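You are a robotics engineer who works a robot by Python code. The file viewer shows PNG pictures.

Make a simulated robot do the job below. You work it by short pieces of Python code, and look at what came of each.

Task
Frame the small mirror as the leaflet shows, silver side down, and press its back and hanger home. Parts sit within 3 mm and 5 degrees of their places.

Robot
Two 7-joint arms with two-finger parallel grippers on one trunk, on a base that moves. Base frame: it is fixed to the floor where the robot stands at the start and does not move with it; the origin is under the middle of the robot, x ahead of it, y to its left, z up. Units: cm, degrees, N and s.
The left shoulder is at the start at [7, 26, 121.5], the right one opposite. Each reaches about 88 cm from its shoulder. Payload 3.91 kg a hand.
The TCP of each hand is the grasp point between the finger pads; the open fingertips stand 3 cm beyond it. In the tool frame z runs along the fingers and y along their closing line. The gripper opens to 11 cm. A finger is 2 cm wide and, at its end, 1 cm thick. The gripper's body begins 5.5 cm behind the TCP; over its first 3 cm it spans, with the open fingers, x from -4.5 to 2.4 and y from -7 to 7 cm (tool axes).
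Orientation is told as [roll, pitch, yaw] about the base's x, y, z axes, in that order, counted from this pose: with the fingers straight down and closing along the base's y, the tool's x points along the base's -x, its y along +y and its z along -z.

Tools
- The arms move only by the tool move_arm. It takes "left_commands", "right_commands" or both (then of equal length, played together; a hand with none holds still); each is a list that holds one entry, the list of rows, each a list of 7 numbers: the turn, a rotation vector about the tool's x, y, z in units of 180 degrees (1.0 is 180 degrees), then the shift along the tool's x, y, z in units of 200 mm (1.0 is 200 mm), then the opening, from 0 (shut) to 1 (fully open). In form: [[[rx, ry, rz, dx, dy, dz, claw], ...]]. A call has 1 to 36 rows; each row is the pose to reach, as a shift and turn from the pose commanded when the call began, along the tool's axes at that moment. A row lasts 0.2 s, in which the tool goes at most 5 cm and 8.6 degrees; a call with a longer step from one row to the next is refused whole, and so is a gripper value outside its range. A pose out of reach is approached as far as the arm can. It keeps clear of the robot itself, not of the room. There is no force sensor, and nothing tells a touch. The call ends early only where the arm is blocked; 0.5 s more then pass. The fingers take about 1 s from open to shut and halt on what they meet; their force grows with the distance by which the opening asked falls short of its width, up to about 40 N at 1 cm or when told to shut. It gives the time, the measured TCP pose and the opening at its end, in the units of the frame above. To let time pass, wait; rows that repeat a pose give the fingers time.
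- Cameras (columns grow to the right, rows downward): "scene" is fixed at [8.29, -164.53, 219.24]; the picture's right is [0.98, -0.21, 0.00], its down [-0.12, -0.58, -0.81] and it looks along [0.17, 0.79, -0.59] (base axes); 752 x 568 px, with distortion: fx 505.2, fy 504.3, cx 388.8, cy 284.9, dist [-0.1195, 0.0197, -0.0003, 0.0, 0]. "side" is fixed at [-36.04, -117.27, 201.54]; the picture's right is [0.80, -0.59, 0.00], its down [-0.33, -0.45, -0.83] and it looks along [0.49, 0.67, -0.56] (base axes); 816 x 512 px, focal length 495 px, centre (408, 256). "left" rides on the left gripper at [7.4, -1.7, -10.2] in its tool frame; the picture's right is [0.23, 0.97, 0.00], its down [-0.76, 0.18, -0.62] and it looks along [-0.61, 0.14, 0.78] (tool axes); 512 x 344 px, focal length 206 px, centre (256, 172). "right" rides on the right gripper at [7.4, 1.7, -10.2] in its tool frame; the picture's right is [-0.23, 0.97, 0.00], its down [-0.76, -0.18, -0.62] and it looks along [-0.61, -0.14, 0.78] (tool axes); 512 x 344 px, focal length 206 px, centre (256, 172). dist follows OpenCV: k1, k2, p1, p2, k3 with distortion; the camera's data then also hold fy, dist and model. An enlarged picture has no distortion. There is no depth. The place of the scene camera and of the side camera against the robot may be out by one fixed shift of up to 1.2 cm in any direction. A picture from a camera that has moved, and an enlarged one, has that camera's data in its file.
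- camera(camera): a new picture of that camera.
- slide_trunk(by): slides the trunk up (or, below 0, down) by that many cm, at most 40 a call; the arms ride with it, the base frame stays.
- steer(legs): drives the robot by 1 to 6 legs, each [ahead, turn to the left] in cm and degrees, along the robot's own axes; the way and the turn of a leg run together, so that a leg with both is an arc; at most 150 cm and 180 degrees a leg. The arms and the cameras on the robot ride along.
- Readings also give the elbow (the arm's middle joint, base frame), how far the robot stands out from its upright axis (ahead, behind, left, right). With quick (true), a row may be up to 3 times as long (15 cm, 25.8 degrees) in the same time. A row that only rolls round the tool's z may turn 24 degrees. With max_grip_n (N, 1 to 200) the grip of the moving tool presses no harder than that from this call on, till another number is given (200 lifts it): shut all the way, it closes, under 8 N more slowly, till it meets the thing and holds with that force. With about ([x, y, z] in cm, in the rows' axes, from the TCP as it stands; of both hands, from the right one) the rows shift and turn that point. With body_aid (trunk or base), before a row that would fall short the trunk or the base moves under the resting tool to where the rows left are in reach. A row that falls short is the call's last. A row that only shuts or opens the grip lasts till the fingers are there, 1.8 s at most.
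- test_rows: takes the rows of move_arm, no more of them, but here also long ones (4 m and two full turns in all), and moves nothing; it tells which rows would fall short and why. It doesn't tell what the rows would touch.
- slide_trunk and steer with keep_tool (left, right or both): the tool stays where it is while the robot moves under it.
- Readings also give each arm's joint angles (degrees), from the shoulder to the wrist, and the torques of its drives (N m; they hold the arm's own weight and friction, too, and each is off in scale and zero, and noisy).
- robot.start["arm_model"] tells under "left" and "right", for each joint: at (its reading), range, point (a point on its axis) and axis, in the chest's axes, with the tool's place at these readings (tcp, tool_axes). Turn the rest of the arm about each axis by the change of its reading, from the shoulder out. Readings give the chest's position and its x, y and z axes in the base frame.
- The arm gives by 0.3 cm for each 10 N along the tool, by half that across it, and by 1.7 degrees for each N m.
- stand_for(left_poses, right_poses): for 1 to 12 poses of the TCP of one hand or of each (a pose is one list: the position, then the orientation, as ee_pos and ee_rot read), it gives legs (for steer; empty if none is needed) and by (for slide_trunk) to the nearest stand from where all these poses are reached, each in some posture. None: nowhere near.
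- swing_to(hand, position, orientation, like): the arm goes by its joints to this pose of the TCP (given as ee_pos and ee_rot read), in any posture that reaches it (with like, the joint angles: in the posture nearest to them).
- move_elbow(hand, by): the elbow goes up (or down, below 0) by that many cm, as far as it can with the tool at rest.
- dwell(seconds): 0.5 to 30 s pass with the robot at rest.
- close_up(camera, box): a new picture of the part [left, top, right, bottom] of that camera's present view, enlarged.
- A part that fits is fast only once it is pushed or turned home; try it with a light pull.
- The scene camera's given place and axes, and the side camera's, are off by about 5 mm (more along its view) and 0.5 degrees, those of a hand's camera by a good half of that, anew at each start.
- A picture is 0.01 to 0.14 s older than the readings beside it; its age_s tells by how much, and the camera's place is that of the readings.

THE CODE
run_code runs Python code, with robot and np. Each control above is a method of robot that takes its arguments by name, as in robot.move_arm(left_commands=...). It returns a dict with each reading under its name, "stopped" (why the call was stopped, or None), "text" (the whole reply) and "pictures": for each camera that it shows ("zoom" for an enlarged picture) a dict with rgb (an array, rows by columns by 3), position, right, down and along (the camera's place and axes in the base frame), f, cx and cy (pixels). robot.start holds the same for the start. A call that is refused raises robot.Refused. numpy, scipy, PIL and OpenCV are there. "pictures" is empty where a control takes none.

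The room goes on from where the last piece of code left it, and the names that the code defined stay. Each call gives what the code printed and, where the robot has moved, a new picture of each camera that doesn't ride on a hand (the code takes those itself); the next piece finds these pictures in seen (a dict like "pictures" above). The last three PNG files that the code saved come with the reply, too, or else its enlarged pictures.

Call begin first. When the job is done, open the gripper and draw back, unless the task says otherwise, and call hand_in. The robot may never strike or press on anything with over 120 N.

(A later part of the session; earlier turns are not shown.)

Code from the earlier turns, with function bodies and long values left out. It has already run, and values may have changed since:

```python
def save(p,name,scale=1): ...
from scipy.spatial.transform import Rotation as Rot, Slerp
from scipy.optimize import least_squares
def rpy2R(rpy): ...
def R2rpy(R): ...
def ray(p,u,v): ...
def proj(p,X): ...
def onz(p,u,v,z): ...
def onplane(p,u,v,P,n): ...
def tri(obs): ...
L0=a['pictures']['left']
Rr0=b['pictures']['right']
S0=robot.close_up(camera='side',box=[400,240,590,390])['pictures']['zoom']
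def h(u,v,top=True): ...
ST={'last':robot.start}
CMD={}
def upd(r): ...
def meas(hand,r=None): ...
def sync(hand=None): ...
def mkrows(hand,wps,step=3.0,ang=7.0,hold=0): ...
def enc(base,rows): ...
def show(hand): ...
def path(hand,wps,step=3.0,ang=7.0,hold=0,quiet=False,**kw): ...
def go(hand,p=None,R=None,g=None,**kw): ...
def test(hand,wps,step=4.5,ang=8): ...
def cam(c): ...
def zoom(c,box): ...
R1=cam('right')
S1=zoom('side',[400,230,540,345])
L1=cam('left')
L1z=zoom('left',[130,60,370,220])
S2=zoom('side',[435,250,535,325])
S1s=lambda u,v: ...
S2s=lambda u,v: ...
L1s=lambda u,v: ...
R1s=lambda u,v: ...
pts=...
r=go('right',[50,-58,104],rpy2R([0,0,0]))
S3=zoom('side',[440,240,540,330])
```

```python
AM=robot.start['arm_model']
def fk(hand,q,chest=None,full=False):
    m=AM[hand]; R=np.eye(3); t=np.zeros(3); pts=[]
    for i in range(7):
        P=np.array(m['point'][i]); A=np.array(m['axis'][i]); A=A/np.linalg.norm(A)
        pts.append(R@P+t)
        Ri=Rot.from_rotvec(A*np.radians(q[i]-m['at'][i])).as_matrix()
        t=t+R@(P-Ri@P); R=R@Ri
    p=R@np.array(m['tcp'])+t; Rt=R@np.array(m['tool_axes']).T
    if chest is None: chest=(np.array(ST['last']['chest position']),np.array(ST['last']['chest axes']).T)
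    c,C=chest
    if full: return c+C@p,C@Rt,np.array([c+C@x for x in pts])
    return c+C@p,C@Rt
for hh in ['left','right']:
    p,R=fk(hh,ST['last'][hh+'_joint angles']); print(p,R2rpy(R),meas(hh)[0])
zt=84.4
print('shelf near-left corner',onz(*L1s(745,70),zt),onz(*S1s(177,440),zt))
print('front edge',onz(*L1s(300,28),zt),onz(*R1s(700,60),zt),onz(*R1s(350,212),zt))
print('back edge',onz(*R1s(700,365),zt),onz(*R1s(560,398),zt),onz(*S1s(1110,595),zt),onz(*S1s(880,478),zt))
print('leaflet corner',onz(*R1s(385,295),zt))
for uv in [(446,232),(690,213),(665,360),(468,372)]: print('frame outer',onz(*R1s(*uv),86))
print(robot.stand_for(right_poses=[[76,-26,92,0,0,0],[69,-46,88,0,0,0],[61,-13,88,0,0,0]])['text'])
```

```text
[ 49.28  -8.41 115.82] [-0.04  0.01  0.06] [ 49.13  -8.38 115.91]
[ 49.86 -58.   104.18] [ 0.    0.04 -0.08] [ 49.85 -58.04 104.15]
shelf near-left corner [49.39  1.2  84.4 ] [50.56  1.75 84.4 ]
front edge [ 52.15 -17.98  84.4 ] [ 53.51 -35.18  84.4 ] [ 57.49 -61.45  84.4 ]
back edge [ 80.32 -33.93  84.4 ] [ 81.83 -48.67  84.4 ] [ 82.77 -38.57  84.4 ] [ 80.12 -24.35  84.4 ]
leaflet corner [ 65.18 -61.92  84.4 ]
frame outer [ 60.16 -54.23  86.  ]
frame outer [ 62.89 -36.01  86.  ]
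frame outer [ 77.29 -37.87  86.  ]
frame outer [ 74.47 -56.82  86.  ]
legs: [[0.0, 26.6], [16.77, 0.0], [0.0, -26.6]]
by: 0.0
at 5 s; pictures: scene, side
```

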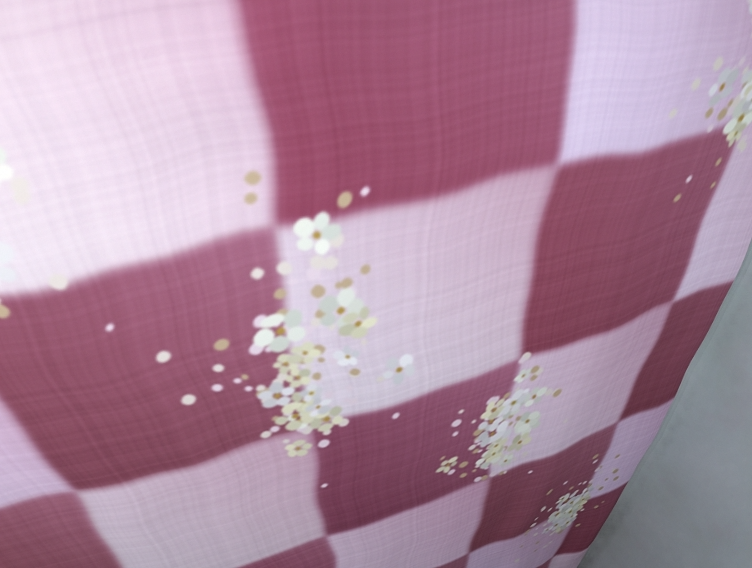

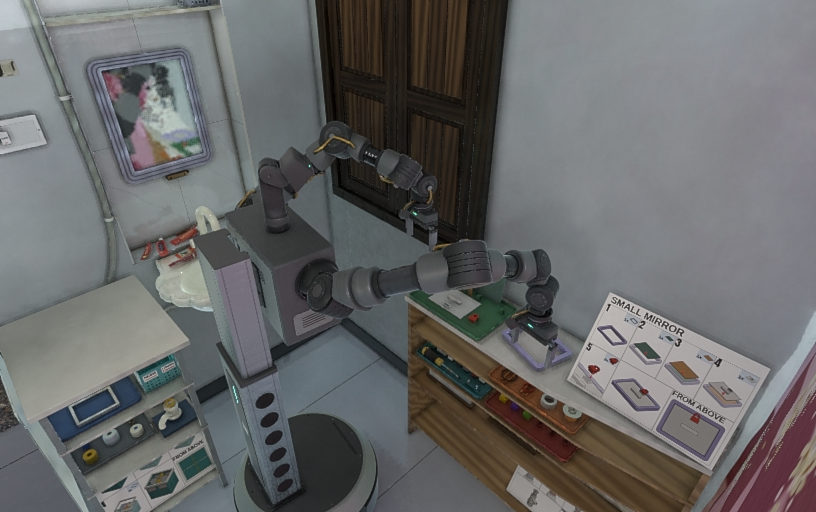

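```python
def path(hand,wps,step=3.0,ang=7.0,hold=0,quiet=False,**kw):
    rows=mkrows(hand,wps,step,ang,hold)
    for i in range(0,len(rows),36):
        ch=rows[i:i+36]
        r=upd(robot.move_arm(**{hand+'_commands':[enc(CMD[hand],ch)]},**kw))
        CMD[hand]=ch[-1]
        bad=[l for l in r['text'].split('\n') if 'reach' in l or 'short' in l or 'block' in l]
        if r['stopped'] or bad:
            print('STOPPED',r['stopped'],bad); show(hand); sync(hand); raise RuntimeError('move fell short')
    if not quiet: show(hand)
    return r
go('left',[40,12,118],rpy2R([0,0,25]))
go('right',[40,-40,114],rpy2R([0,0,0]))
r=upd(robot.steer(legs=[[0,-45],[20,0],[0,53]])); print(r['text']); sync()
```

```text
left pos [ 40.23  11.87 118.09] rpy [-0.5  0.1 24.8] err [ 0.23 -0.13  0.09] aerr [-0.5  -0.12 -0.2 ] w 11.01 q [141.0, 18.6, -110.2, 120.7, -61.3, 39.8, -141.3] elb [30.72, 35.07, 149.3] t 7.0
right pos [ 39.93 -39.95 113.91] rpy [-0.1 -0.1  0.1] err [-0.07  0.05 -0.09] aerr [-0.1 -0.1  0.1] w 11.02 q [-20.0, 134.3, 27.3, 124.4, -64.1, 32.9, 150.7] elb [18.88, -52.01, 146.36] t 9.1
time_s: 15.6
left_ee_pos: [52.1, 4.1, 117.97]
left_ee_rot: [-0.2, 0.0, 34.3]
left_grip_width: 11.01
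left_joint angles: [141.7, 18.2, -111.2, 120.7, -60.4, 39.9, -140.8]
left_joint torques: [15.42, 0.34, 5.49, -4.49, -0.17, 0.22, -0.34]
left_elbow: [38.93, 25.49, 149.67]
right_ee_pos: [59.86, -47.37, 113.96]
right_ee_rot: [0.1, 0.0, 8.9]
right_grip_width: 11.02
right_joint angles: [-20.0, 134.1, 27.1, 124.2, -64.1, 32.9, 150.5]
right_joint torques: [10.92, 13.56, 6.92, -4.54, 0.02, 0.01, 0.08]
right_elbow: [41.13, -62.42, 146.5]
trunk travel left (down, up): [-72.5, 21.5]
robot x, y, heading: [14.26, -14.26, 9.0]
stands out: [45.3, 28.4, 42.2, 60.4]
chest position: [14.1, -13.92, 121.49]
chest axes: [[0.9876, 0.1568, -0.0003], [-0.1568, 0.9876, -0.0002], [0.0003, 0.0002, 1.0]]
at 16 s; pictures: scene, side
```

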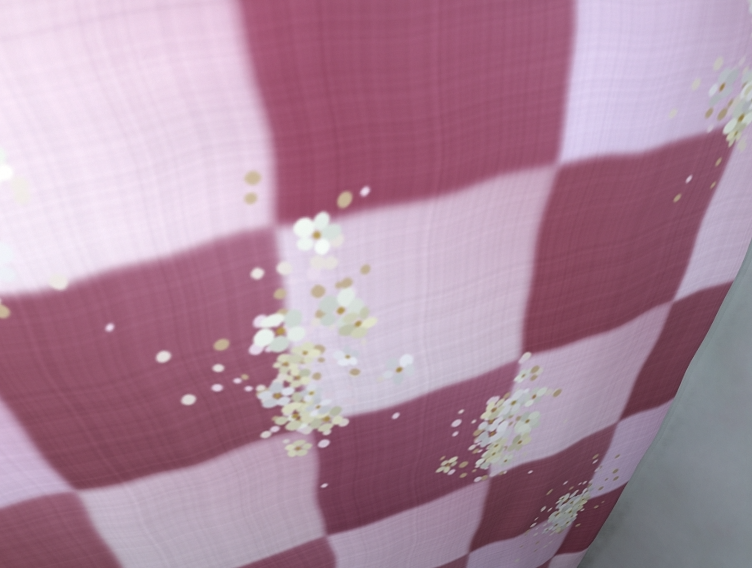

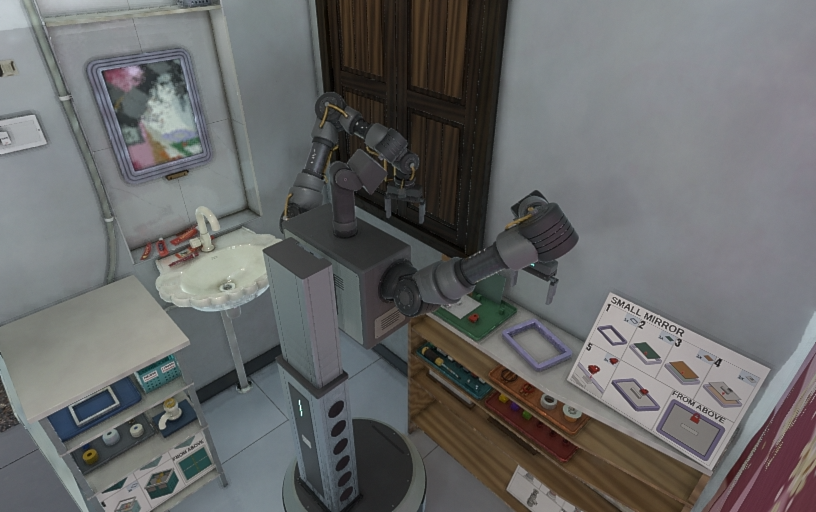

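```python
V={}
def look(name,hand,box=None,scale=2):
    p=cam(hand) if box is None else zoom(hand,box)
    p['hand']=hand; p['tcp']=meas(hand); V[name]=p; save(p,name+'.png',scale); return p
go('right',[68,-40,102],rpy2R([0,0,80]))
look('a1','right')
look('a1z','right',[150,70,390,230])
S4=zoom('side',[460,255,550,335]); save(S4,'s4.png',1.5)
```

```text
right pos [ 67.98 -40.02 102.08] rpy [ 0.2  0.1 80. ] err [-0.02 -0.02  0.08] aerr [-0.06  0.21 -0.  ] w 11.02 q [-48.5, 143.7, 34.8, 112.5, -53.1, 20.2, 85.7] elb [53.37, -55.56, 140.68] t 18.2
at 18 s; pictures: scene, side, a1.png, a1z.png, s4.png
```

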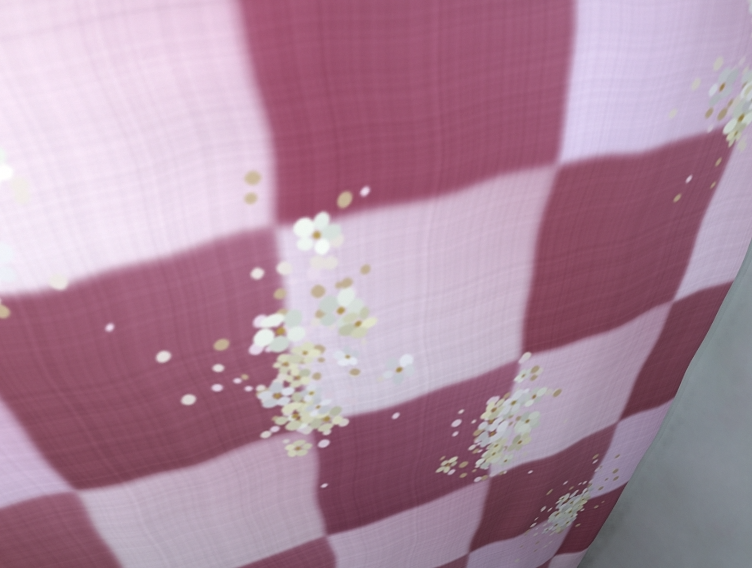

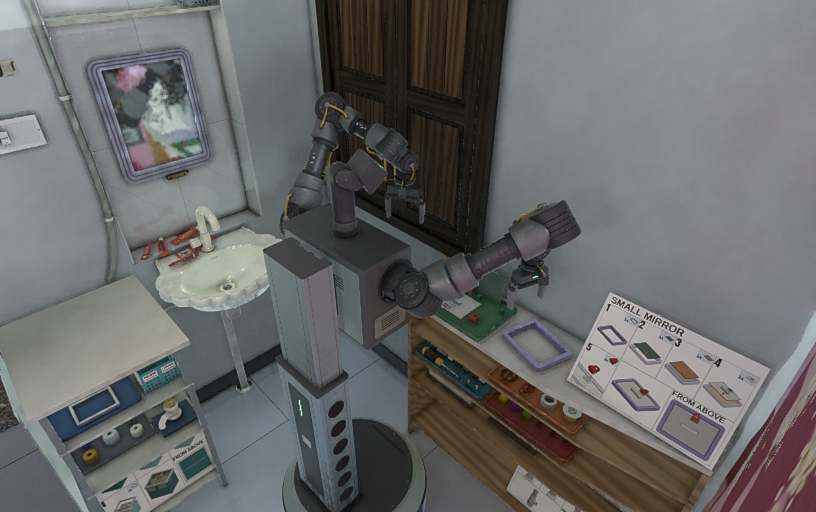

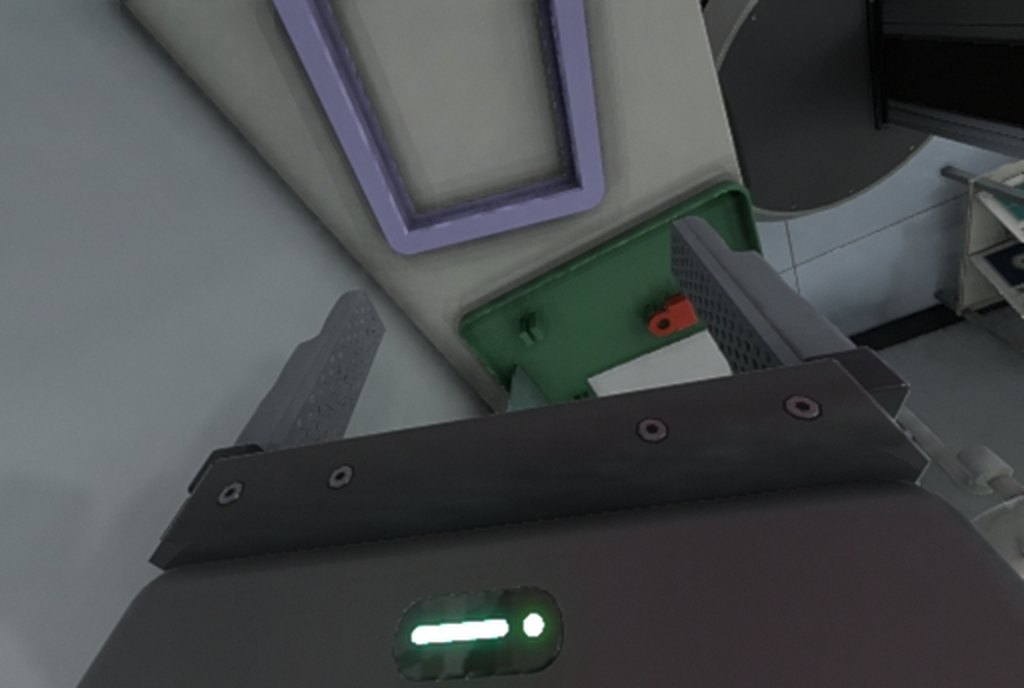

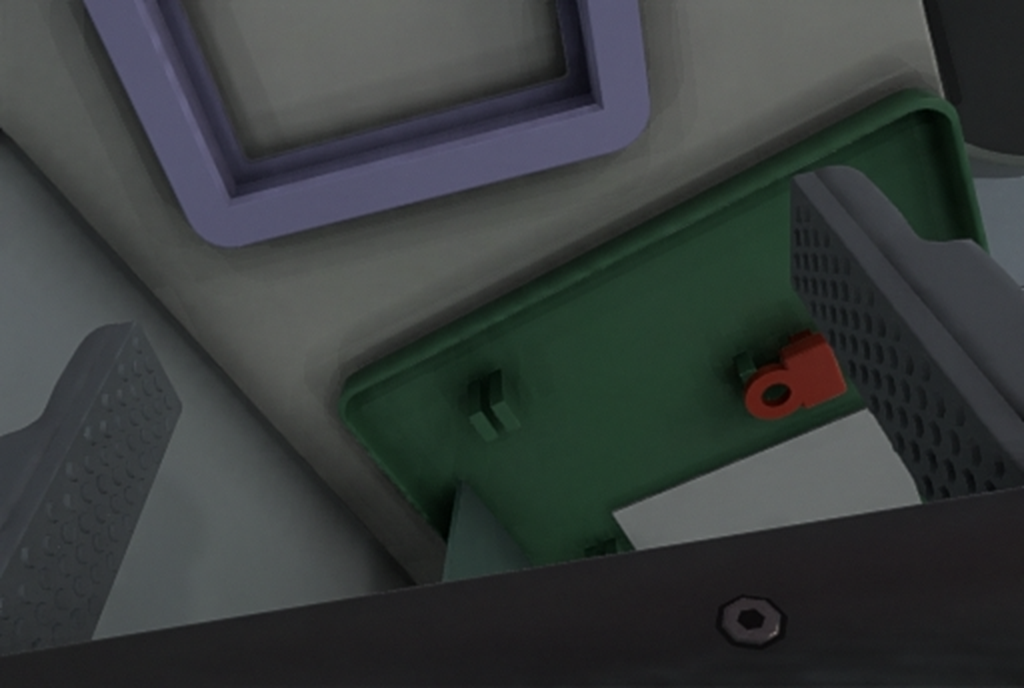

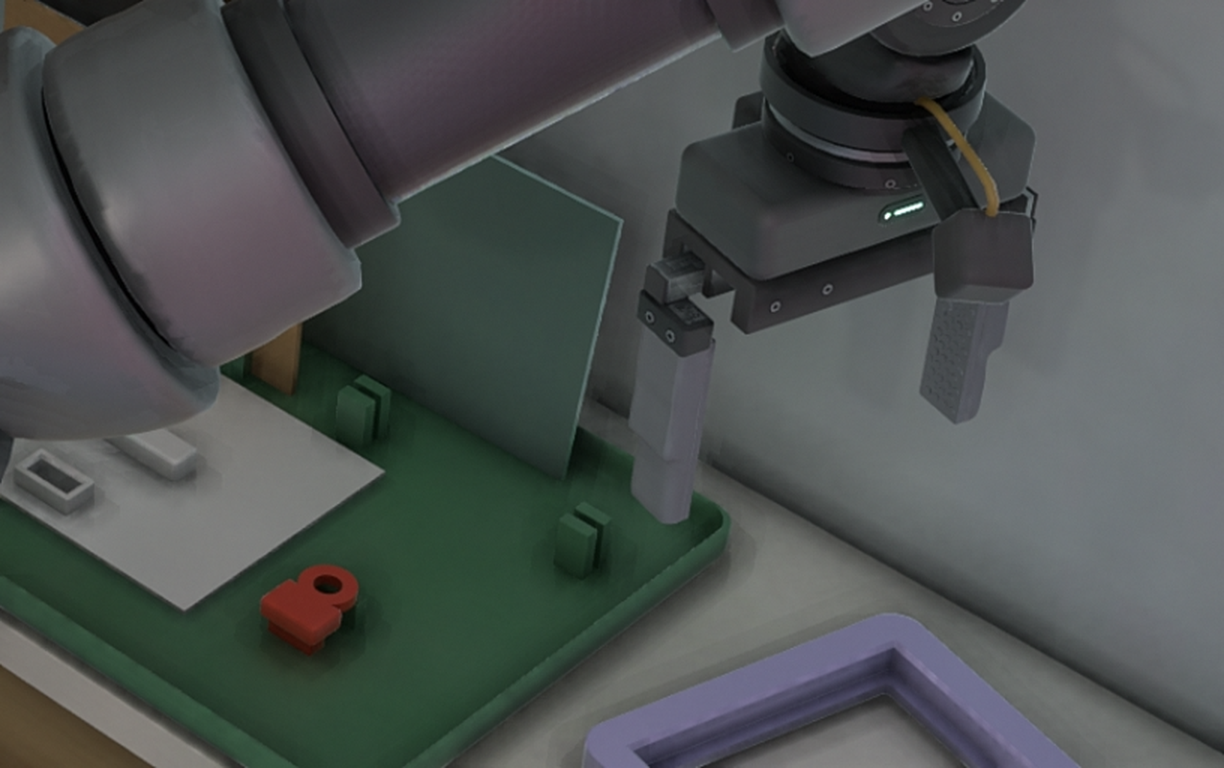

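```python
go('right',[72,-38,100],rpy2R([0,-40,95]))
look('a2','right')
look('a2z','right',[170,70,370,204])
go('right',[62,-32,104],rpy2R([0,-35,45]))
look('a3','right')
```

```text
right pos [ 72.11 -37.97 100.1 ] rpy [ -0.2 -40.   95.2] err [0.11 0.03 0.1 ] aerr [ 0.01 -0.15  0.07] w 11.02 q [-60.2, 127.0, 37.0, 97.7, -24.7, 39.0, 60.3] elb [51.68, -64.1, 131.42] t 20.1
right pos [ 61.98 -31.8  103.92] rpy [ -0.2 -35.2  45. ] err [-0.02  0.2  -0.08] aerr [ 0.03 -0.26 -0.12] w 11.02 q [-45.8, 129.7, 38.2, 142.1, -34.6, -19.5, 131.5] elb [49.31, -63.05, 137.54] t 22.2
at 22 s; pictures: scene, side, a2.png, a2z.png, a3.png
```

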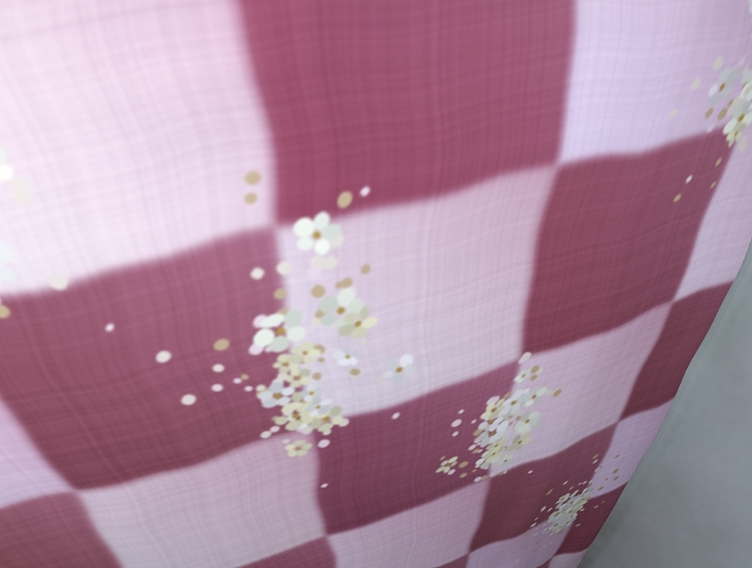

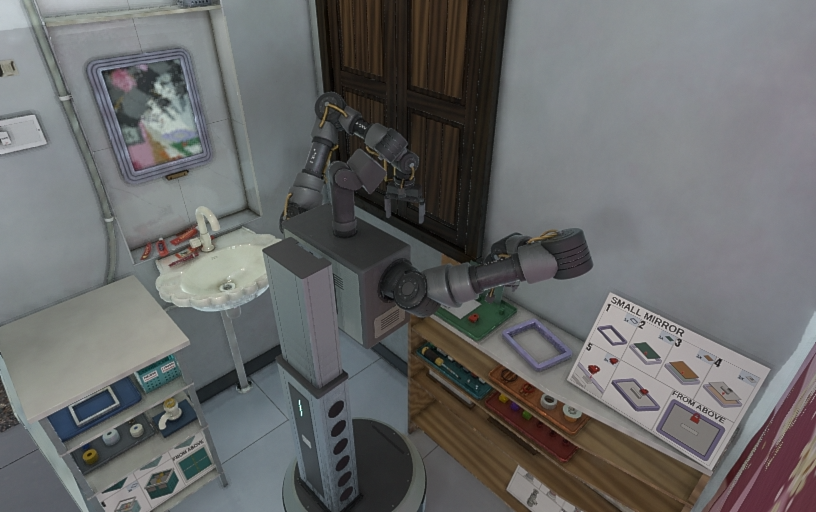

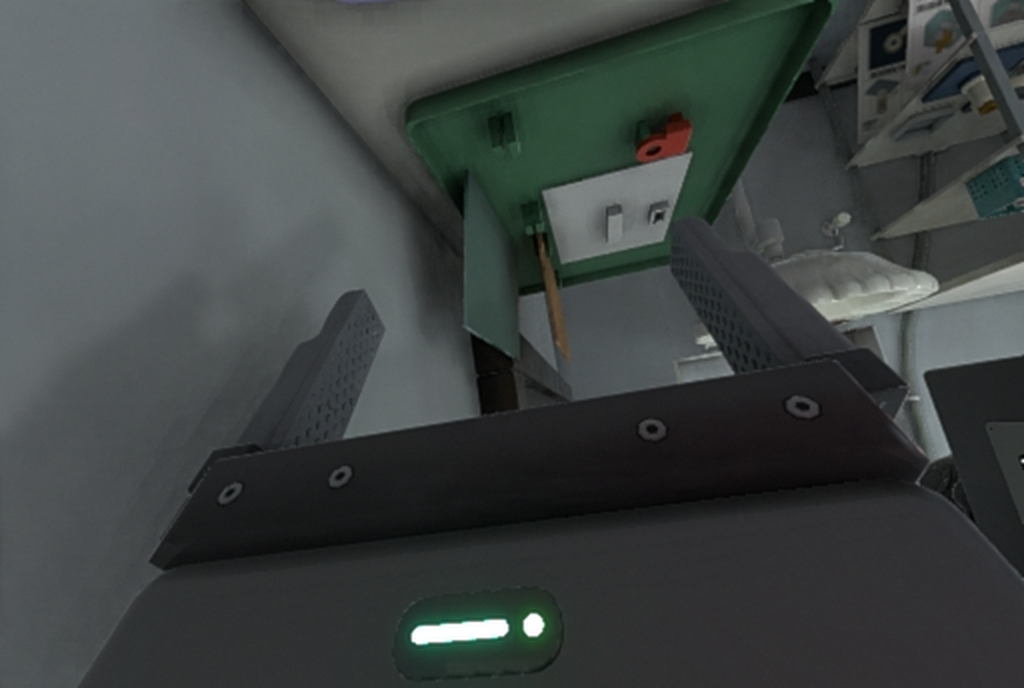

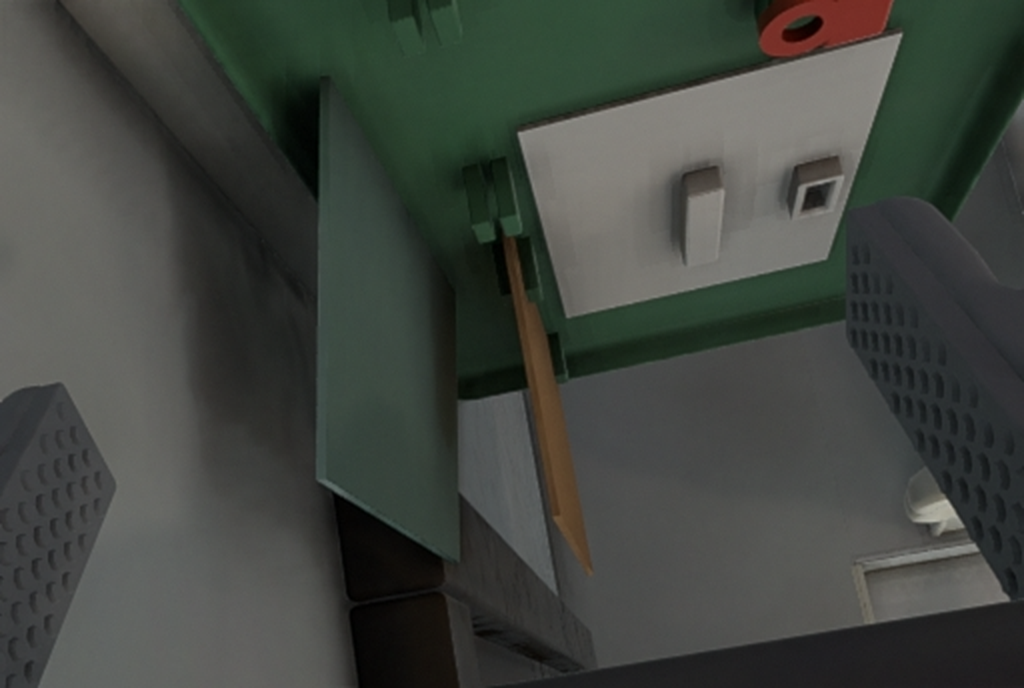

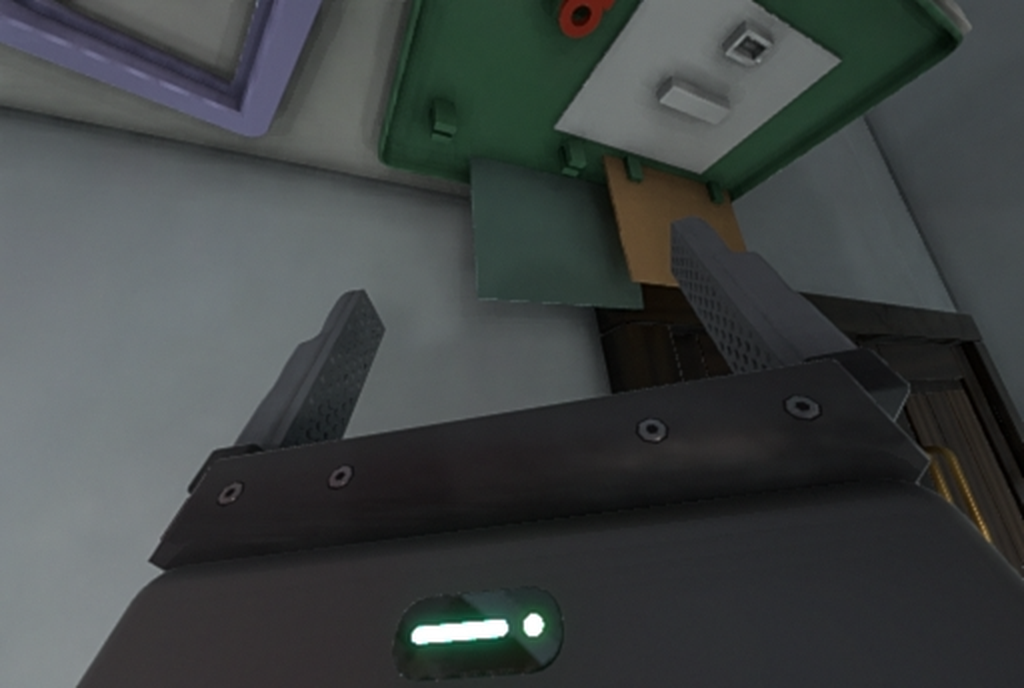

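```python
look('a3z','right',[200,0,440,160])
go('right',[60,-22,104],rpy2R([0,-15,10]))
look('a4z','right',[140,20,400,195])
go('right',[64,-34,103],rpy2R([0,-25,110]))
look('a5z','right',[140,20,400,195])
```

```text
STOPPED None ['right hand out of reach, approached as far as the arm can: row 4 (row 4: joint 2, 7 at its end (1 is at the shoulder); short by 1.8 cm and 7.0 degrees)']
right pos [ 60.95 -27.1  104.12] rpy [  1.6 -24.9  27.2] err [ 0.95 -5.1   0.12] aerr [ 4.6  -8.94 17.7 ] w 11.02 q [-52.8, 146.9, 55.1, 140.9, -54.0, -14.3, 172.3] elb [55.0, -52.77, 140.14] t 23.4
Traceback (most recent call last):
  File "code11", line 3, in <module>
    go('right',[60,-22,104],rpy2R([0,-15,10]))
    ~~^^^^^^^^^^^^^^^^^^^^^^^^^^^^^^^^^^^^^^^^
  File "code4", line 42, in go
    def go(hand,p=None,R=None,g=None,**kw): return path(hand,[(p,R,g)],**kw)
                                                   ~~~~^^^^^^^^^^^^^^^^^^^^^
  File "code8", line 10, in path
    print('STOPPED',r['stopped'],bad); show(hand); sync(hand); raise RuntimeError('move fell short')
                                                               ^^^^^^^^^^^^^^^^^^^^^^^^^^^^^^^^^^^^^
RuntimeError: move fell short
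at 23 s; pictures: scene, side, a3z.png
```

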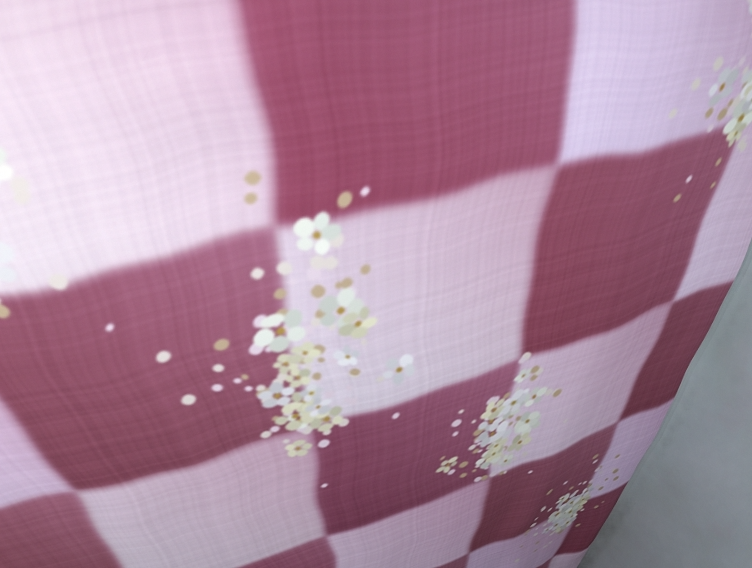

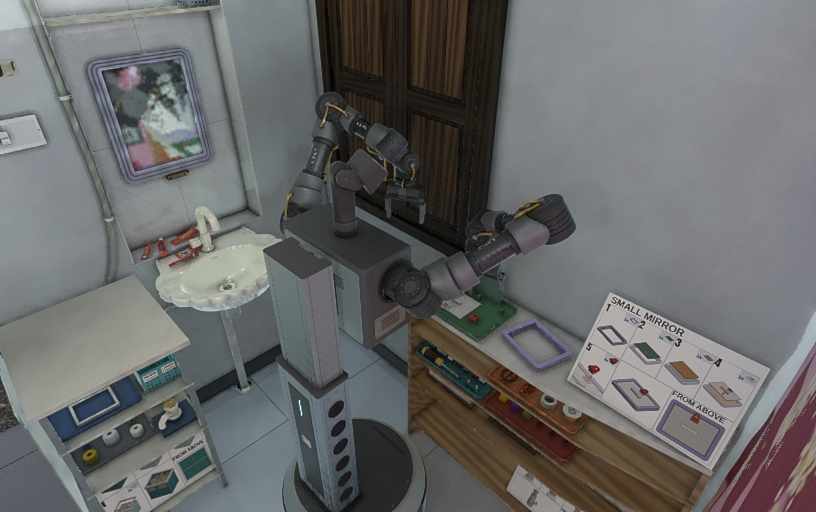

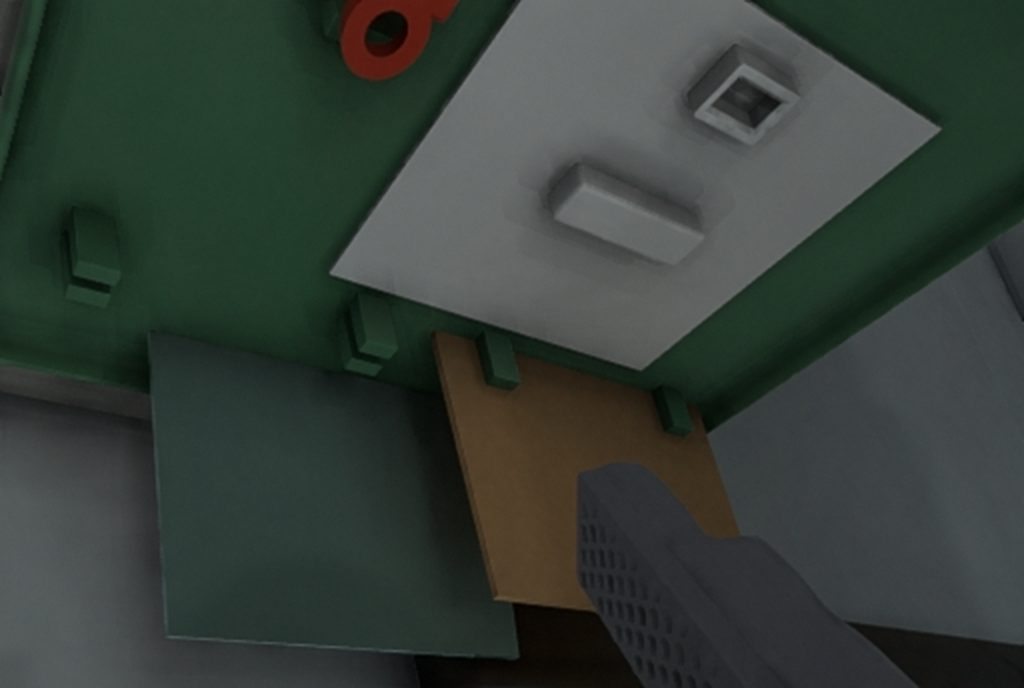

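```python
def ok(hand,wps,verbose=True):
    rows=mkrows(hand,wps,4.5,8)
    if len(rows)>36: rows=mkrows(hand,wps,12,20)
    r=robot.test_rows(**{hand+'_commands':[enc(CMD[hand],rows)]})
    good='every row is in reach' in r['text']
    if not good and verbose: print('TEST:',r['text'])
    return good
def sgo(hand,p=None,R=None,g=None,**kw):
    if not ok(hand,[(p,R,g)]): raise RuntimeError('not reachable')
    return go(hand,p,R,g,**kw)
look('a4z','right',[140,0,420,188])
sgo('right',[66,-28,105],rpy2R([0,-15,110]))
look('a5z','right',[160,0,440,188])
sgo('right',[62,-14,106],rpy2R([0,0,170]))
look('a6z','right',[120,0,400,188])
```

```text
right pos [ 66.03 -27.96 104.9 ] rpy [  0.  -15.4 110.1] err [ 0.03  0.04 -0.1 ] aerr [0.38 0.14 0.1 ] w 11.02 q [-55.3, 144.4, 53.0, 112.1, -50.7, 26.9, 66.6] elb [55.53, -53.93, 138.19] t 26.3
TEST: right hand would fall short: row 3, 4, 5, 6, 7, 8 (row 3: joint 1, 2 at its end (1 is at the shoulder); short by 2.0 cm and 8.0 degrees; another posture of the arm reaches the last pose; with body_aid the robot looks for a place from which the rows are in reach)
Traceback (most recent call last):
  File "code12", line 15, in <module>
    sgo('right',[62,-14,106],rpy2R([0,0,170]))
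    ~~~^^^^^^^^^^^^^^^^^^^^^^^^^^^^^^^^^^^^^^^
  File "code12", line 10, in sgo
    if not ok(hand,[(p,R,g)]): raise RuntimeError('not reachable')
                               ^^^^^^^^^^^^^^^^^^^^^^^^^^^^^^^^^^^
RuntimeError: not reachable
at 26 s; pictures: scene, side, a4z.png, a5z.png
```

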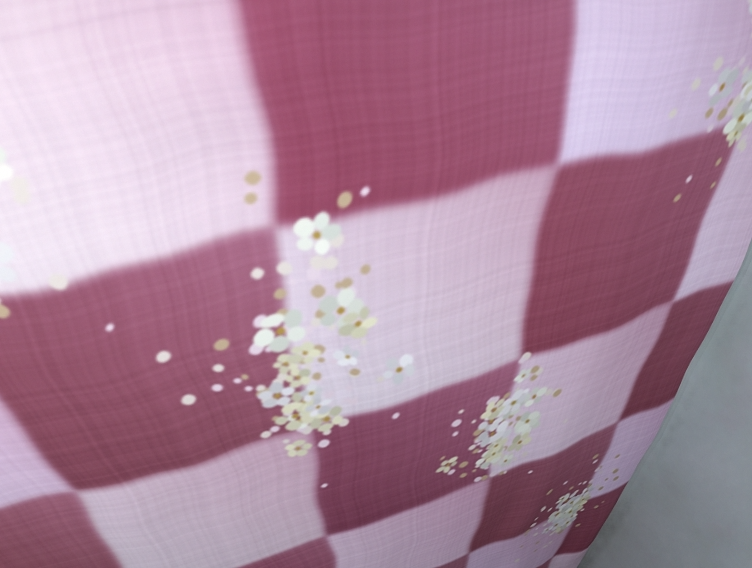

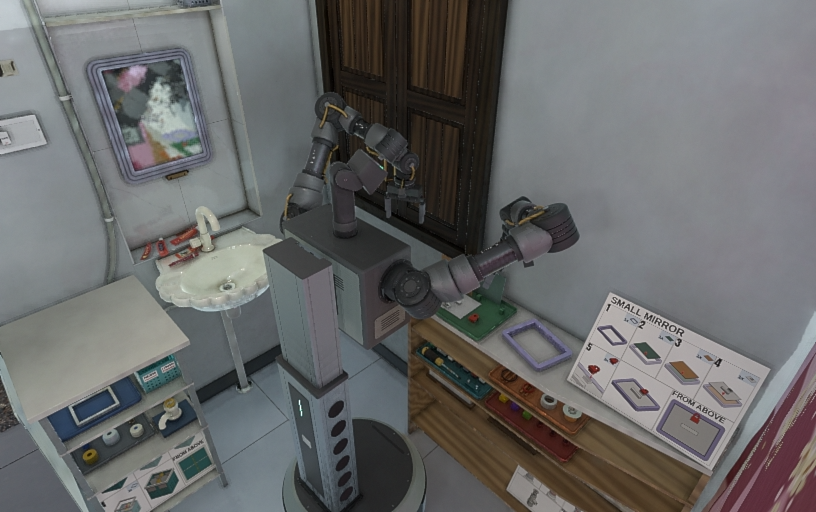

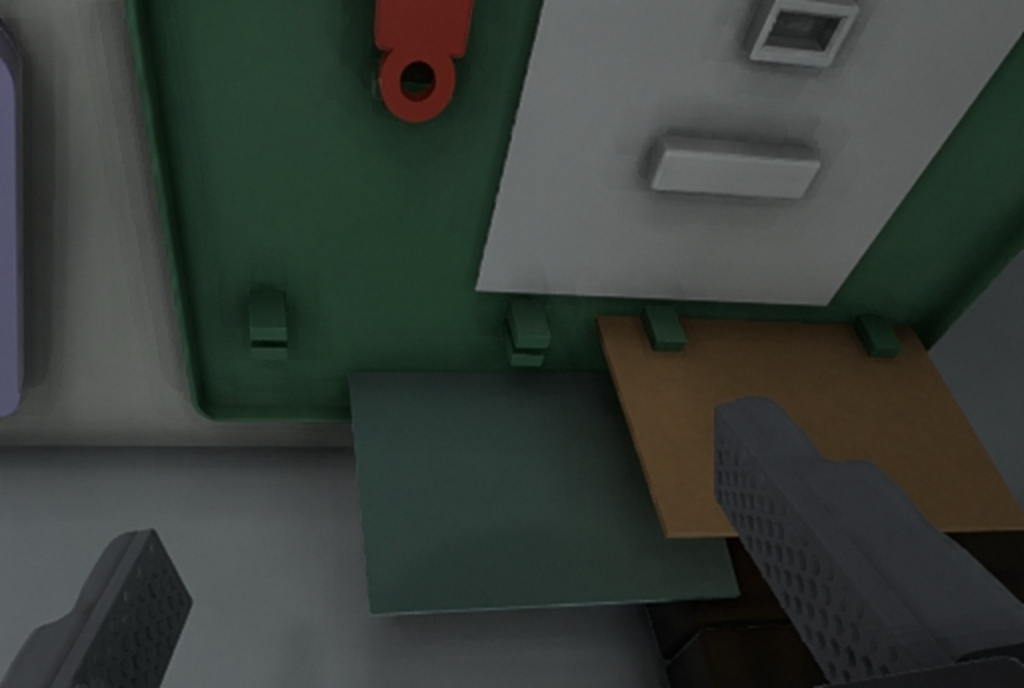

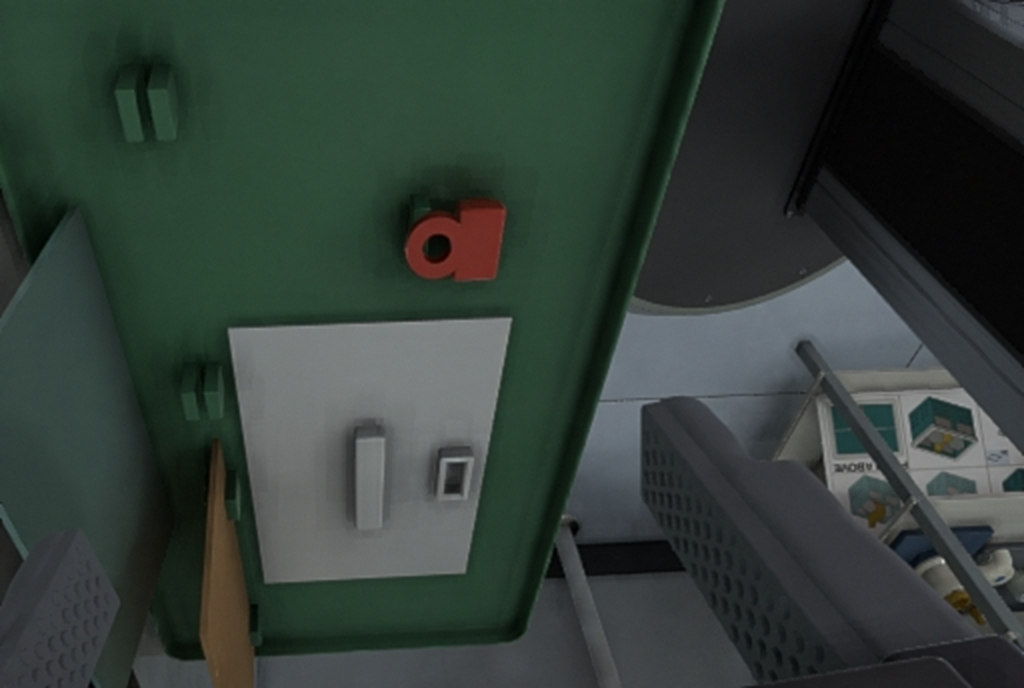

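```python
for n,p,hh in [('L0',L0,'left'),('L1z',L1z,'left'),('R1',R1,'right'),('Rr0',Rr0,'right'),('S0',S0,'side'),('S1',S1,'side'),('S2',S2,'side'),('S3',S3,'side'),('S4',S4,'side')]:
    p['hand']=hh; V[n]=p
SC={'S0':1,'S1':1.5,'S2':1.5,'S3':1.5,'S4':1.5}
OBS={
'bFR':{'a2z':(518,132),'a3z':(330,273),'a4z':(475,290),'a5z':(228,329),'L1z':(243,356),'R1':(885,233),'S1':(687,494),'S2':(574,554),'S4':(385,472)},
'bNR':{'a2z':(903,33),'a5z':(512,318),'L1z':(216,134),'R1':(913,72),'S1':(549,591),'S2':(361,702),'S4':(186,609)},
'bNL':{'a2z':(828,260),'a3z':(941,129),'a5z':(466,573),'L1z':(565,166),'S1':(331,455),'S2':(29,493)},
'bFL':{'a2z':(567,318),'a3z':(640,370),'a4z':(828,305),'a5z':(265,583),'L1z':(542,379),'S1':(471,367),'S2':(243,358)},
'mBR':{'a2z':(331,77),'a3z':(151,332),'a4z':(350,373),'a5z':(80,208),'L1z':(168,418),'S1':(812,498),'S4':(564,478)},
'mTR':{'a2z':(326,480),'a3z':(168,636),'a4z':(372,611),'S1':(850,321),'S4':(620,222)},
'mTL':{'a2z':(460,559),'a3z':(518,657),'a4z':(738,595),'L1z':(433,595)},
'cTR':{'a2z':(561,513),'a3z':(497,598),'a4z':(668,535),'a5z':(208,640),'L1z':(313,515),'S1':(639,276)},
'cTL':{'a2z':(593,573),'L1z':(657,538)},
'cBR':{'a3z':(437,333),'a4z':(599,317),'a5z':(220,440),'L1z':(352,381),'S1':(624,441)},
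'winBR':{'a2z':(348,597),'a4z':(667,662)},
'winFR':{'a2z':(445,588),'a4z':(703,628)},
}
CAL={c:np.zeros(6) for c in ['left','right','side']}
def corr(p,cal=None):
    c=(cal or CAL)[p['hand']]
    M=np.stack([p['right'],p['down'],p['along']],1); U,_,Vt=np.linalg.svd(M); M=U@Vt
    M2=M@Rot.from_rotvec(np.radians(c[:3])).as_matrix()
    q=dict(p); q['position']=np.array(p['position'])+M@c[3:]; q['right'],q['down'],q['along']=M2.T
    return q
def bundle(OBS,pr=True):
    names=list(OBS); cams=list(CAL)
    X0=[tri([(corr(V[v]),uv[0]/SC.get(v,2),uv[1]/SC.get(v,2)) for v,uv in OBS[n].items()])[0] for n in names]
    def res(x,det=False):
        cal={c:x[6*i:6*i+6] for i,c in enumerate(cams)}; X=x[18:].reshape(-1,3); out=[]; D={}
        cc={}
        for n,P in zip(names,X):
            for v,uv in OBS[n].items():
                if v not in cc: cc[v]=corr(V[v],cal)
                q=cc[v]; e=proj(q,P)[0]-np.array(uv)/SC.get(v,2)
                dist=np.linalg.norm(P-q['position']); e=e*dist/q['f']
                sig=np.hypot(0.04,0.6*dist/q['f'])
                out+=list(e/sig); D[(n,v)]=e
        for c in cams:
            s=[0.5]*3+[0.9]*3 if c=='side' else [0.3]*3+[0.3]*3
            out+=list(cal[c]/s)
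        return D if det else np.array(out)
    s=least_squares(res,np.concatenate([np.concatenate([CAL[c] for c in cams]),np.ravel(X0)]),loss='soft_l1')
    for i,c in enumerate(cams): CAL[c]=s.x[6*i:6*i+6]
    P=dict(zip(names,s.x[18:].reshape(-1,3))); D=res(s.x,True)
    cov=np.linalg.inv(s.jac.T@s.jac); sd=np.sqrt(np.diag(cov))
    if pr:
        for i,c in enumerate(cams): print(c,CAL[c],'sd',sd[6*i:6*i+6])
        for i,n in enumerate(names): print(n,P[n],'sd',sd[18+3*i:21+3*i],{v:round(float(np.linalg.norm(D[(n,v)])),2) for v in OBS[n]})
    return P
P=bundle(OBS)
for a_,b_ in [('bFR','bNR'),('bFL','bNL'),('bFR','bFL'),('bNR','bNL'),('mBR','mTR'),('mTR','mTL'),('cTR','cTL'),('cBR','cTR')]:
    d=P[b_]-P[a_]; print(a_,b_,d,np.linalg.norm(d))
```

```text
left [-0.   -0.1   0.55 -0.5   0.07  0.14] sd [0.22 0.26 0.22 0.22 0.18 0.2 ]
right [-0.05 -0.29  0.42 -0.1  -0.18 -0.13] sd [0.18 0.19 0.16 0.13 0.14 0.11]
side [-0.05  0.04  0.17 -0.23  0.93  0.56] sd [0.23 0.2  0.19 0.68 0.75 0.61]
bFR [ 68.97 -20.3   84.52] sd [0.06 0.06 0.12] {'a2z': 0.0, 'a3z': 0.09, 'a4z': 0.15, 'a5z': 0.13, 'L1z': 0.12, 'R1': 0.08, 'S1': 0.08, 'S2': 0.04, 'S4': 0.03}
bNR [ 57.49 -21.76  84.59] sd [0.06 0.05 0.12] {'a2z': 0.03, 'a5z': 0.08, 'L1z': 0.02, 'R1': 0.41, 'S1': 0.02, 'S2': 0.02, 'S4': 0.04}
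bNL [55.49 -5.88 84.52] sd [0.07 0.1  0.15] {'a2z': 0.16, 'a3z': 0.07, 'a5z': 0.08, 'L1z': 0.04, 'S1': 0.05, 'S2': 0.01}
bFL [67.07 -4.33 84.46] sd [0.09 0.11 0.15] {'a2z': 0.1, 'a3z': 0.11, 'a4z': 0.08, 'a5z': 0.08, 'L1z': 0.01, 'S1': 0.05, 'S2': 0.02}
mBR [ 74.22 -24.51  84.38] sd [0.07 0.05 0.14] {'a2z': 0.1, 'a3z': 0.13, 'a4z': 0.08, 'a5z': 0.02, 'L1z': 0.03, 'S1': 0.1, 'S4': 0.07}
mTR [ 75.83 -24.25  95.68] sd [0.08 0.07 0.12] {'a2z': 0.04, 'a3z': 0.05, 'a4z': 0.06, 'S1': 0.04, 'S4': 0.04}
mTL [73.52 -8.49 95.61] sd [0.1  0.09 0.13] {'a2z': 0.06, 'a3z': 0.03, 'a4z': 0.17, 'L1z': 0.03}
cTR [ 69.53 -14.53  95.72] sd [0.08 0.07 0.13] {'a2z': 0.1, 'a3z': 0.06, 'a4z': 0.1, 'a5z': 0.18, 'L1z': 0.04, 'S1': 0.04}
cTL [67.59  1.11 95.66] sd [0.11 0.13 0.15] {'a2z': 0.01, 'L1z': 0.01}
cBR [ 69.5  -14.5   84.38] sd [0.08 0.08 0.16] {'a3z': 0.1, 'a4z': 0.09, 'a5z': 0.03, 'L1z': 0.03, 'S1': 0.07}
winBR [78.06 -9.56 96.61] sd [0.11 0.12 0.18] {'a2z': 0.09, 'a4z': 0.19}
winFR [ 74.15 -10.34  96.99] sd [0.1  0.11 0.16] {'a2z': 0.08, 'a4z': 0.1}
bFR bNR [-11.48  -1.47   0.07] 11.577945112407107
bFL bNL [-11.57  -1.55   0.06] 11.677237772324554
bFR bFL [-1.91 15.97 -0.06] 16.07902584758997
bNR bNL [-2.   15.88 -0.07] 16.007334120932445
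mBR mTR [ 1.61  0.26 11.3 ] 11.416245764797559
mTR mTL [-2.31 15.76 -0.06] 15.926669187995222
cTR cTL [-1.94 15.64 -0.06] 15.757494230779452
cBR cTR [ 0.03 -0.03 11.34] 11.339742371498112
at 26 s; pictures: none, as the robot has not moved
```

```python
# gripper body from own camera
p=corr(V['a1']); tp,tR=V['a1']['tcp']
def intool(p,u,v,axis,val):
    tp,tR=p['tcp']; o,d=ray(p,u,v); o=tR.T@(o-tp); d=tR.T@d
    return o+d*(val-o[axis])/d[axis]
for uv in [(216,460),(838,360)]: print('rail',intool(p,uv[0]/2,uv[1]/2,2,-5.5))
for uv in [(150,562),(930,462)]: print('rail back',intool(p,uv[0]/2,uv[1]/2,0,2.3))
p=corr(V['a1z'])
for uv in [(133,323),(182,407),(792,177),(792,290)]: print('tip',intool(p,uv[0]/2,uv[1]/2,2,3.0))
def chest_at(x,y,hd,z=121.5): return (np.array([x,y,z]),Rot.from_euler('z',hd,degrees=True).as_matrix())
def ik(hand,p,R,q0,chest=None,w=0.002,marg=3,qref=None):
    rg=np.array(AM[hand]['range']); lo,hi=rg[:,0]+marg,rg[:,1]-marg
    q0=np.clip(q0,lo+1e-3,hi-1e-3); qref=q0 if qref is None else qref
    def f(q):
        pp,RR=fk(hand,q,chest); return np.concatenate([pp-p,Rot.from_matrix(RR@R.T).as_rotvec()*30,w*(q-qref)])
    s=least_squares(f,q0,bounds=(lo,hi),max_nfev=60); return s.x,np.linalg.norm(s.fun[:6])
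def iks(hand,p,R,chest=None,n=14,seed=0):
    rng=np.random.default_rng(seed); rg=np.array(AM[hand]['range']); out=[]
    for i in range(n):
        q,e=ik(hand,np.array(p,float),R,rng.uniform(rg[:,0],rg[:,1]),chest,w=0.003,qref=rg.mean(1))
        if e<0.1 and all(np.abs(q-o).max()>15 for o in out): out.append(q)
    for q in out: print('  ',np.round(q),'elbow',fk(hand,q,chest,True)[2][3])
    return out
PSI=7.3; nS=np.array([np.cos(np.radians(PSI)),np.sin(np.radians(PSI)),0]); tS=np.array([-nS[1],nS[0],0]); Z=np.array([0,0,1.])
def uvz(u,v,z): return nS*u+tS*v+Z*z
def touv(p): return np.array([p@nS,p@tS,p[2]])
def Rzy(z,y):
    z=np.array(z,float); z/=np.linalg.norm(z); y=np.array(y,float); y=y-z*(y@z); y/=np.linalg.norm(y); return np.stack([np.cross(y,z),y,z],1)
def Rpick(t,n=nS): t=np.radians(t); return Rzy(n*np.sin(t)-Z*np.cos(t),-n)
def Rlay(t,yaw=-9):
    t=np.radians(t); n=np.array([np.cos(np.radians(yaw)),np.sin(np.radians(yaw)),0]); return Rzy(n*np.cos(t)-Z*np.sin(t),Z)
import time; t0=time.time()
for nm,p_,R_ in [('pick',uvz(71,-26.5,97),Rpick(20)),('card',uvz(67.3,-15.4,97),Rpick(0)),('lay',[58,-44.5,88],Rlay(10)),('back',[62,-13,88],rpy2R([0,0,97]))]:
    print(nm); iks('right',p_,R_)
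print(time.time()-t0)
```

```text
rail [ 2.69 -5.1  -5.5 ]
rail [ 2.62  5.47 -5.5 ]
rail back [ 2.3  -5.61 -7.1 ]
rail back [ 2.3   5.67 -7.1 ]
tip [ 1.24 -5.5   3.  ]
tip [-0.64 -5.44  3.  ]
tip [1.22 5.57 3.  ]
tip [-0.8   5.56  3.  ]
pick
   [ 96.  18. -97.  97. -81. -15.  81.] elbow [ 62.74 -41.48 124.66]
card
   [  99.   -1. -101.   75.  -81.   11.   78.] elbow [ 61.45 -29.1  126.54]
lay
   [-30.  15.  -9. 133.  34. -23.  91.] elbow [ 10.94 -50.46  88.25]
   [167. 139. 128. 133.  80. -23.  90.] elbow [ 23.86 -62.23  91.79]
back
   [ 86.  10. -99.  98. -81.  -5.  90.] elbow [ 62.81 -36.01 118.6 ]
5.172542572021484
at 26 s; pictures: none, as the robot has not moved
```

```python
def best(hand,p,R,q0,chest):
    rg=np.array(AM[hand]['range']); mid=rg.mean(1); hw=(rg[:,1]-rg[:,0])/2
    def f(q):
        pp,RR=fk(hand,q,chest); return np.concatenate([pp-p,Rot.from_matrix(RR@R.T).as_rotvec()*30,0.2*((q-mid)/hw)**4])
    s=least_squares(f,np.clip(q0,rg[:,0]+1,rg[:,1]-1),bounds=(rg[:,0],rg[:,1]),max_nfev=80); q=s.x
    return q,np.linalg.norm(s.fun[:6]),np.min(np.minimum(q-rg[:,0],rg[:,1]-q))
poses=[('pick',uvz(71,-26.5,97),Rpick(20),[96,18,-97,97,-81,-15,81]),('pick8',uvz(69,-26.5,97),Rpick(8),[96,18,-97,97,-81,-15,81]),('card',uvz(67.3,-15.4,97),Rpick(0),[96,18,-97,97,-81,-15,81]),('cardup',uvz(62,-15.4,107),Rpick(0),[96,18,-97,97,-81,-15,81]),('lay',np.array([58,-44.5,88]),Rlay(10),[-30,15,-9,133,34,-23,-91]),('lay2',np.array([50,-43,92]),Rlay(10),[-30,15,-9,133,34,-23,-91]),('back',np.array([62,-13,88]),rpy2R([0,0,7]),[96,18,-97,97,-81,-15,81]),('backpl',np.array([69,-46,88]),rpy2R([0,0,171]),[96,18,-97,97,-81,-15,0])]
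for ch in [(14.1,-14,9,121.5),(14.1,-14,9,131.5),(14.1,-14,9,138)]:
    print(ch)
    for nm,p_,R_,q0 in poses:
        q,e,m=best('right',p_,R_,np.array(q0,float),chest_at(*ch)); print('  ',nm,np.round(q),round(e,2),round(m),fk('right',q,chest_at(*ch),True)[2][3])
```

```text
(14.1, -14, 9, 121.5)
   pick [ 108.   14. -117.  100.  -63.   -7.   86.] 0.0 21 [ 61.7  -39.62 131.42]
   pick8 [ 109.   13. -119.   96.  -63.    8.   83.] 0.0 21 [ 61.52 -38.95 132.11]
   card [ 108.   -3. -118.   80.  -64.   22.   86.] 0.0 20 [ 60.14 -28.03 131.49]
   cardup [ 122.   -1. -115.   94.  -62.   30.   97.] 0.0 22 [ 56.79 -30.21 140.62]
   lay [  26.   57.  -62.  140.  -84. -115. -100.] 4.63 0 [ 41.01 -66.53 101.36]
   lay2 [  16.   55.  -52.  144.  -84. -115. -106.] 8.99 0 [ 37.99 -66.44  99.2 ]
   back [ 83.  10. -94.  93. -84.  -6. 172.] 2.13 0 [ 62.65 -36.45 116.61]
   backpl [  98.   52. -119.  101.  -67.    1.  -24.] 0.0 17 [ 54.69 -62.22 123.72]
(14.1, -14, 9, 131.5)
   pick [  92.   15. -114.   94.  -63.  -19.   80.] 0.0 21 [ 63.01 -39.67 131.81]
   pick8 [  95.   13. -116.   90.  -63.   -3.   78.] 0.0 21 [ 63.   -38.65 133.13]
   card [  94.   -4. -117.   73.  -65.   12.   80.] 0.0 19 [ 61.33 -27.42 132.72]
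   cardup [ 109.   -1. -116.   94.  -62.   18.   97.] 0.0 22 [ 60.16 -29.41 142.72]
   lay [  66.   33. -147.  113.  -40. -115.  -78.] 4.67 0 [ 56.48 -53.32 116.1 ]
   lay2 [  11.   53.  -53.  143.  -84. -115. -105.] 9.98 0 [ 35.92 -65.96 107.55]
   back [  77.    8. -106.   88.  -72.  -12.  172.] 0.0 0 [ 61.72 -35.06 122.27]
   backpl [  79.   50. -109.   91.  -63.   -7.  -32.] 0.0 21 [ 55.01 -61.16 125.62]
(14.1, -14, 9, 138)
   pick [  81.   15. -109.   86.  -62.  -26.   71.] 0.0 22 [ 62.42 -40.01 131.38]
   pick8 [  85.   13. -113.   83.  -63.  -10.   72.] 0.0 21 [ 62.75 -38.43 133.37]
   card [  85.   -5. -115.   65.  -65.    5.   74.] 0.0 18 [ 60.83 -26.81 133.13]
   cardup [ 100.   -2. -116.   91.  -63.   10.   94.] 0.0 21 [ 61.38 -28.92 143.41]
   lay [  22.   18. -147.   28.   84.  -71. -172.] 11.61 0 [ 37.77 -46.83 103.2 ]
   lay2 [  59.   31. -147.  112.  -34. -115.  -81.] 9.13 0 [ 54.85 -51.93 118.62]
   back [  67.    7. -102.   77.  -70.  -19.  161.] 0.0 11 [ 59.61 -34.82 122.72]
   backpl [  68.   47. -102.   81.  -60.  -11.  -39.] 0.0 24 [ 54.5  -59.76 126.77]
at 26 s; pictures: none, as the robot has not moved
```

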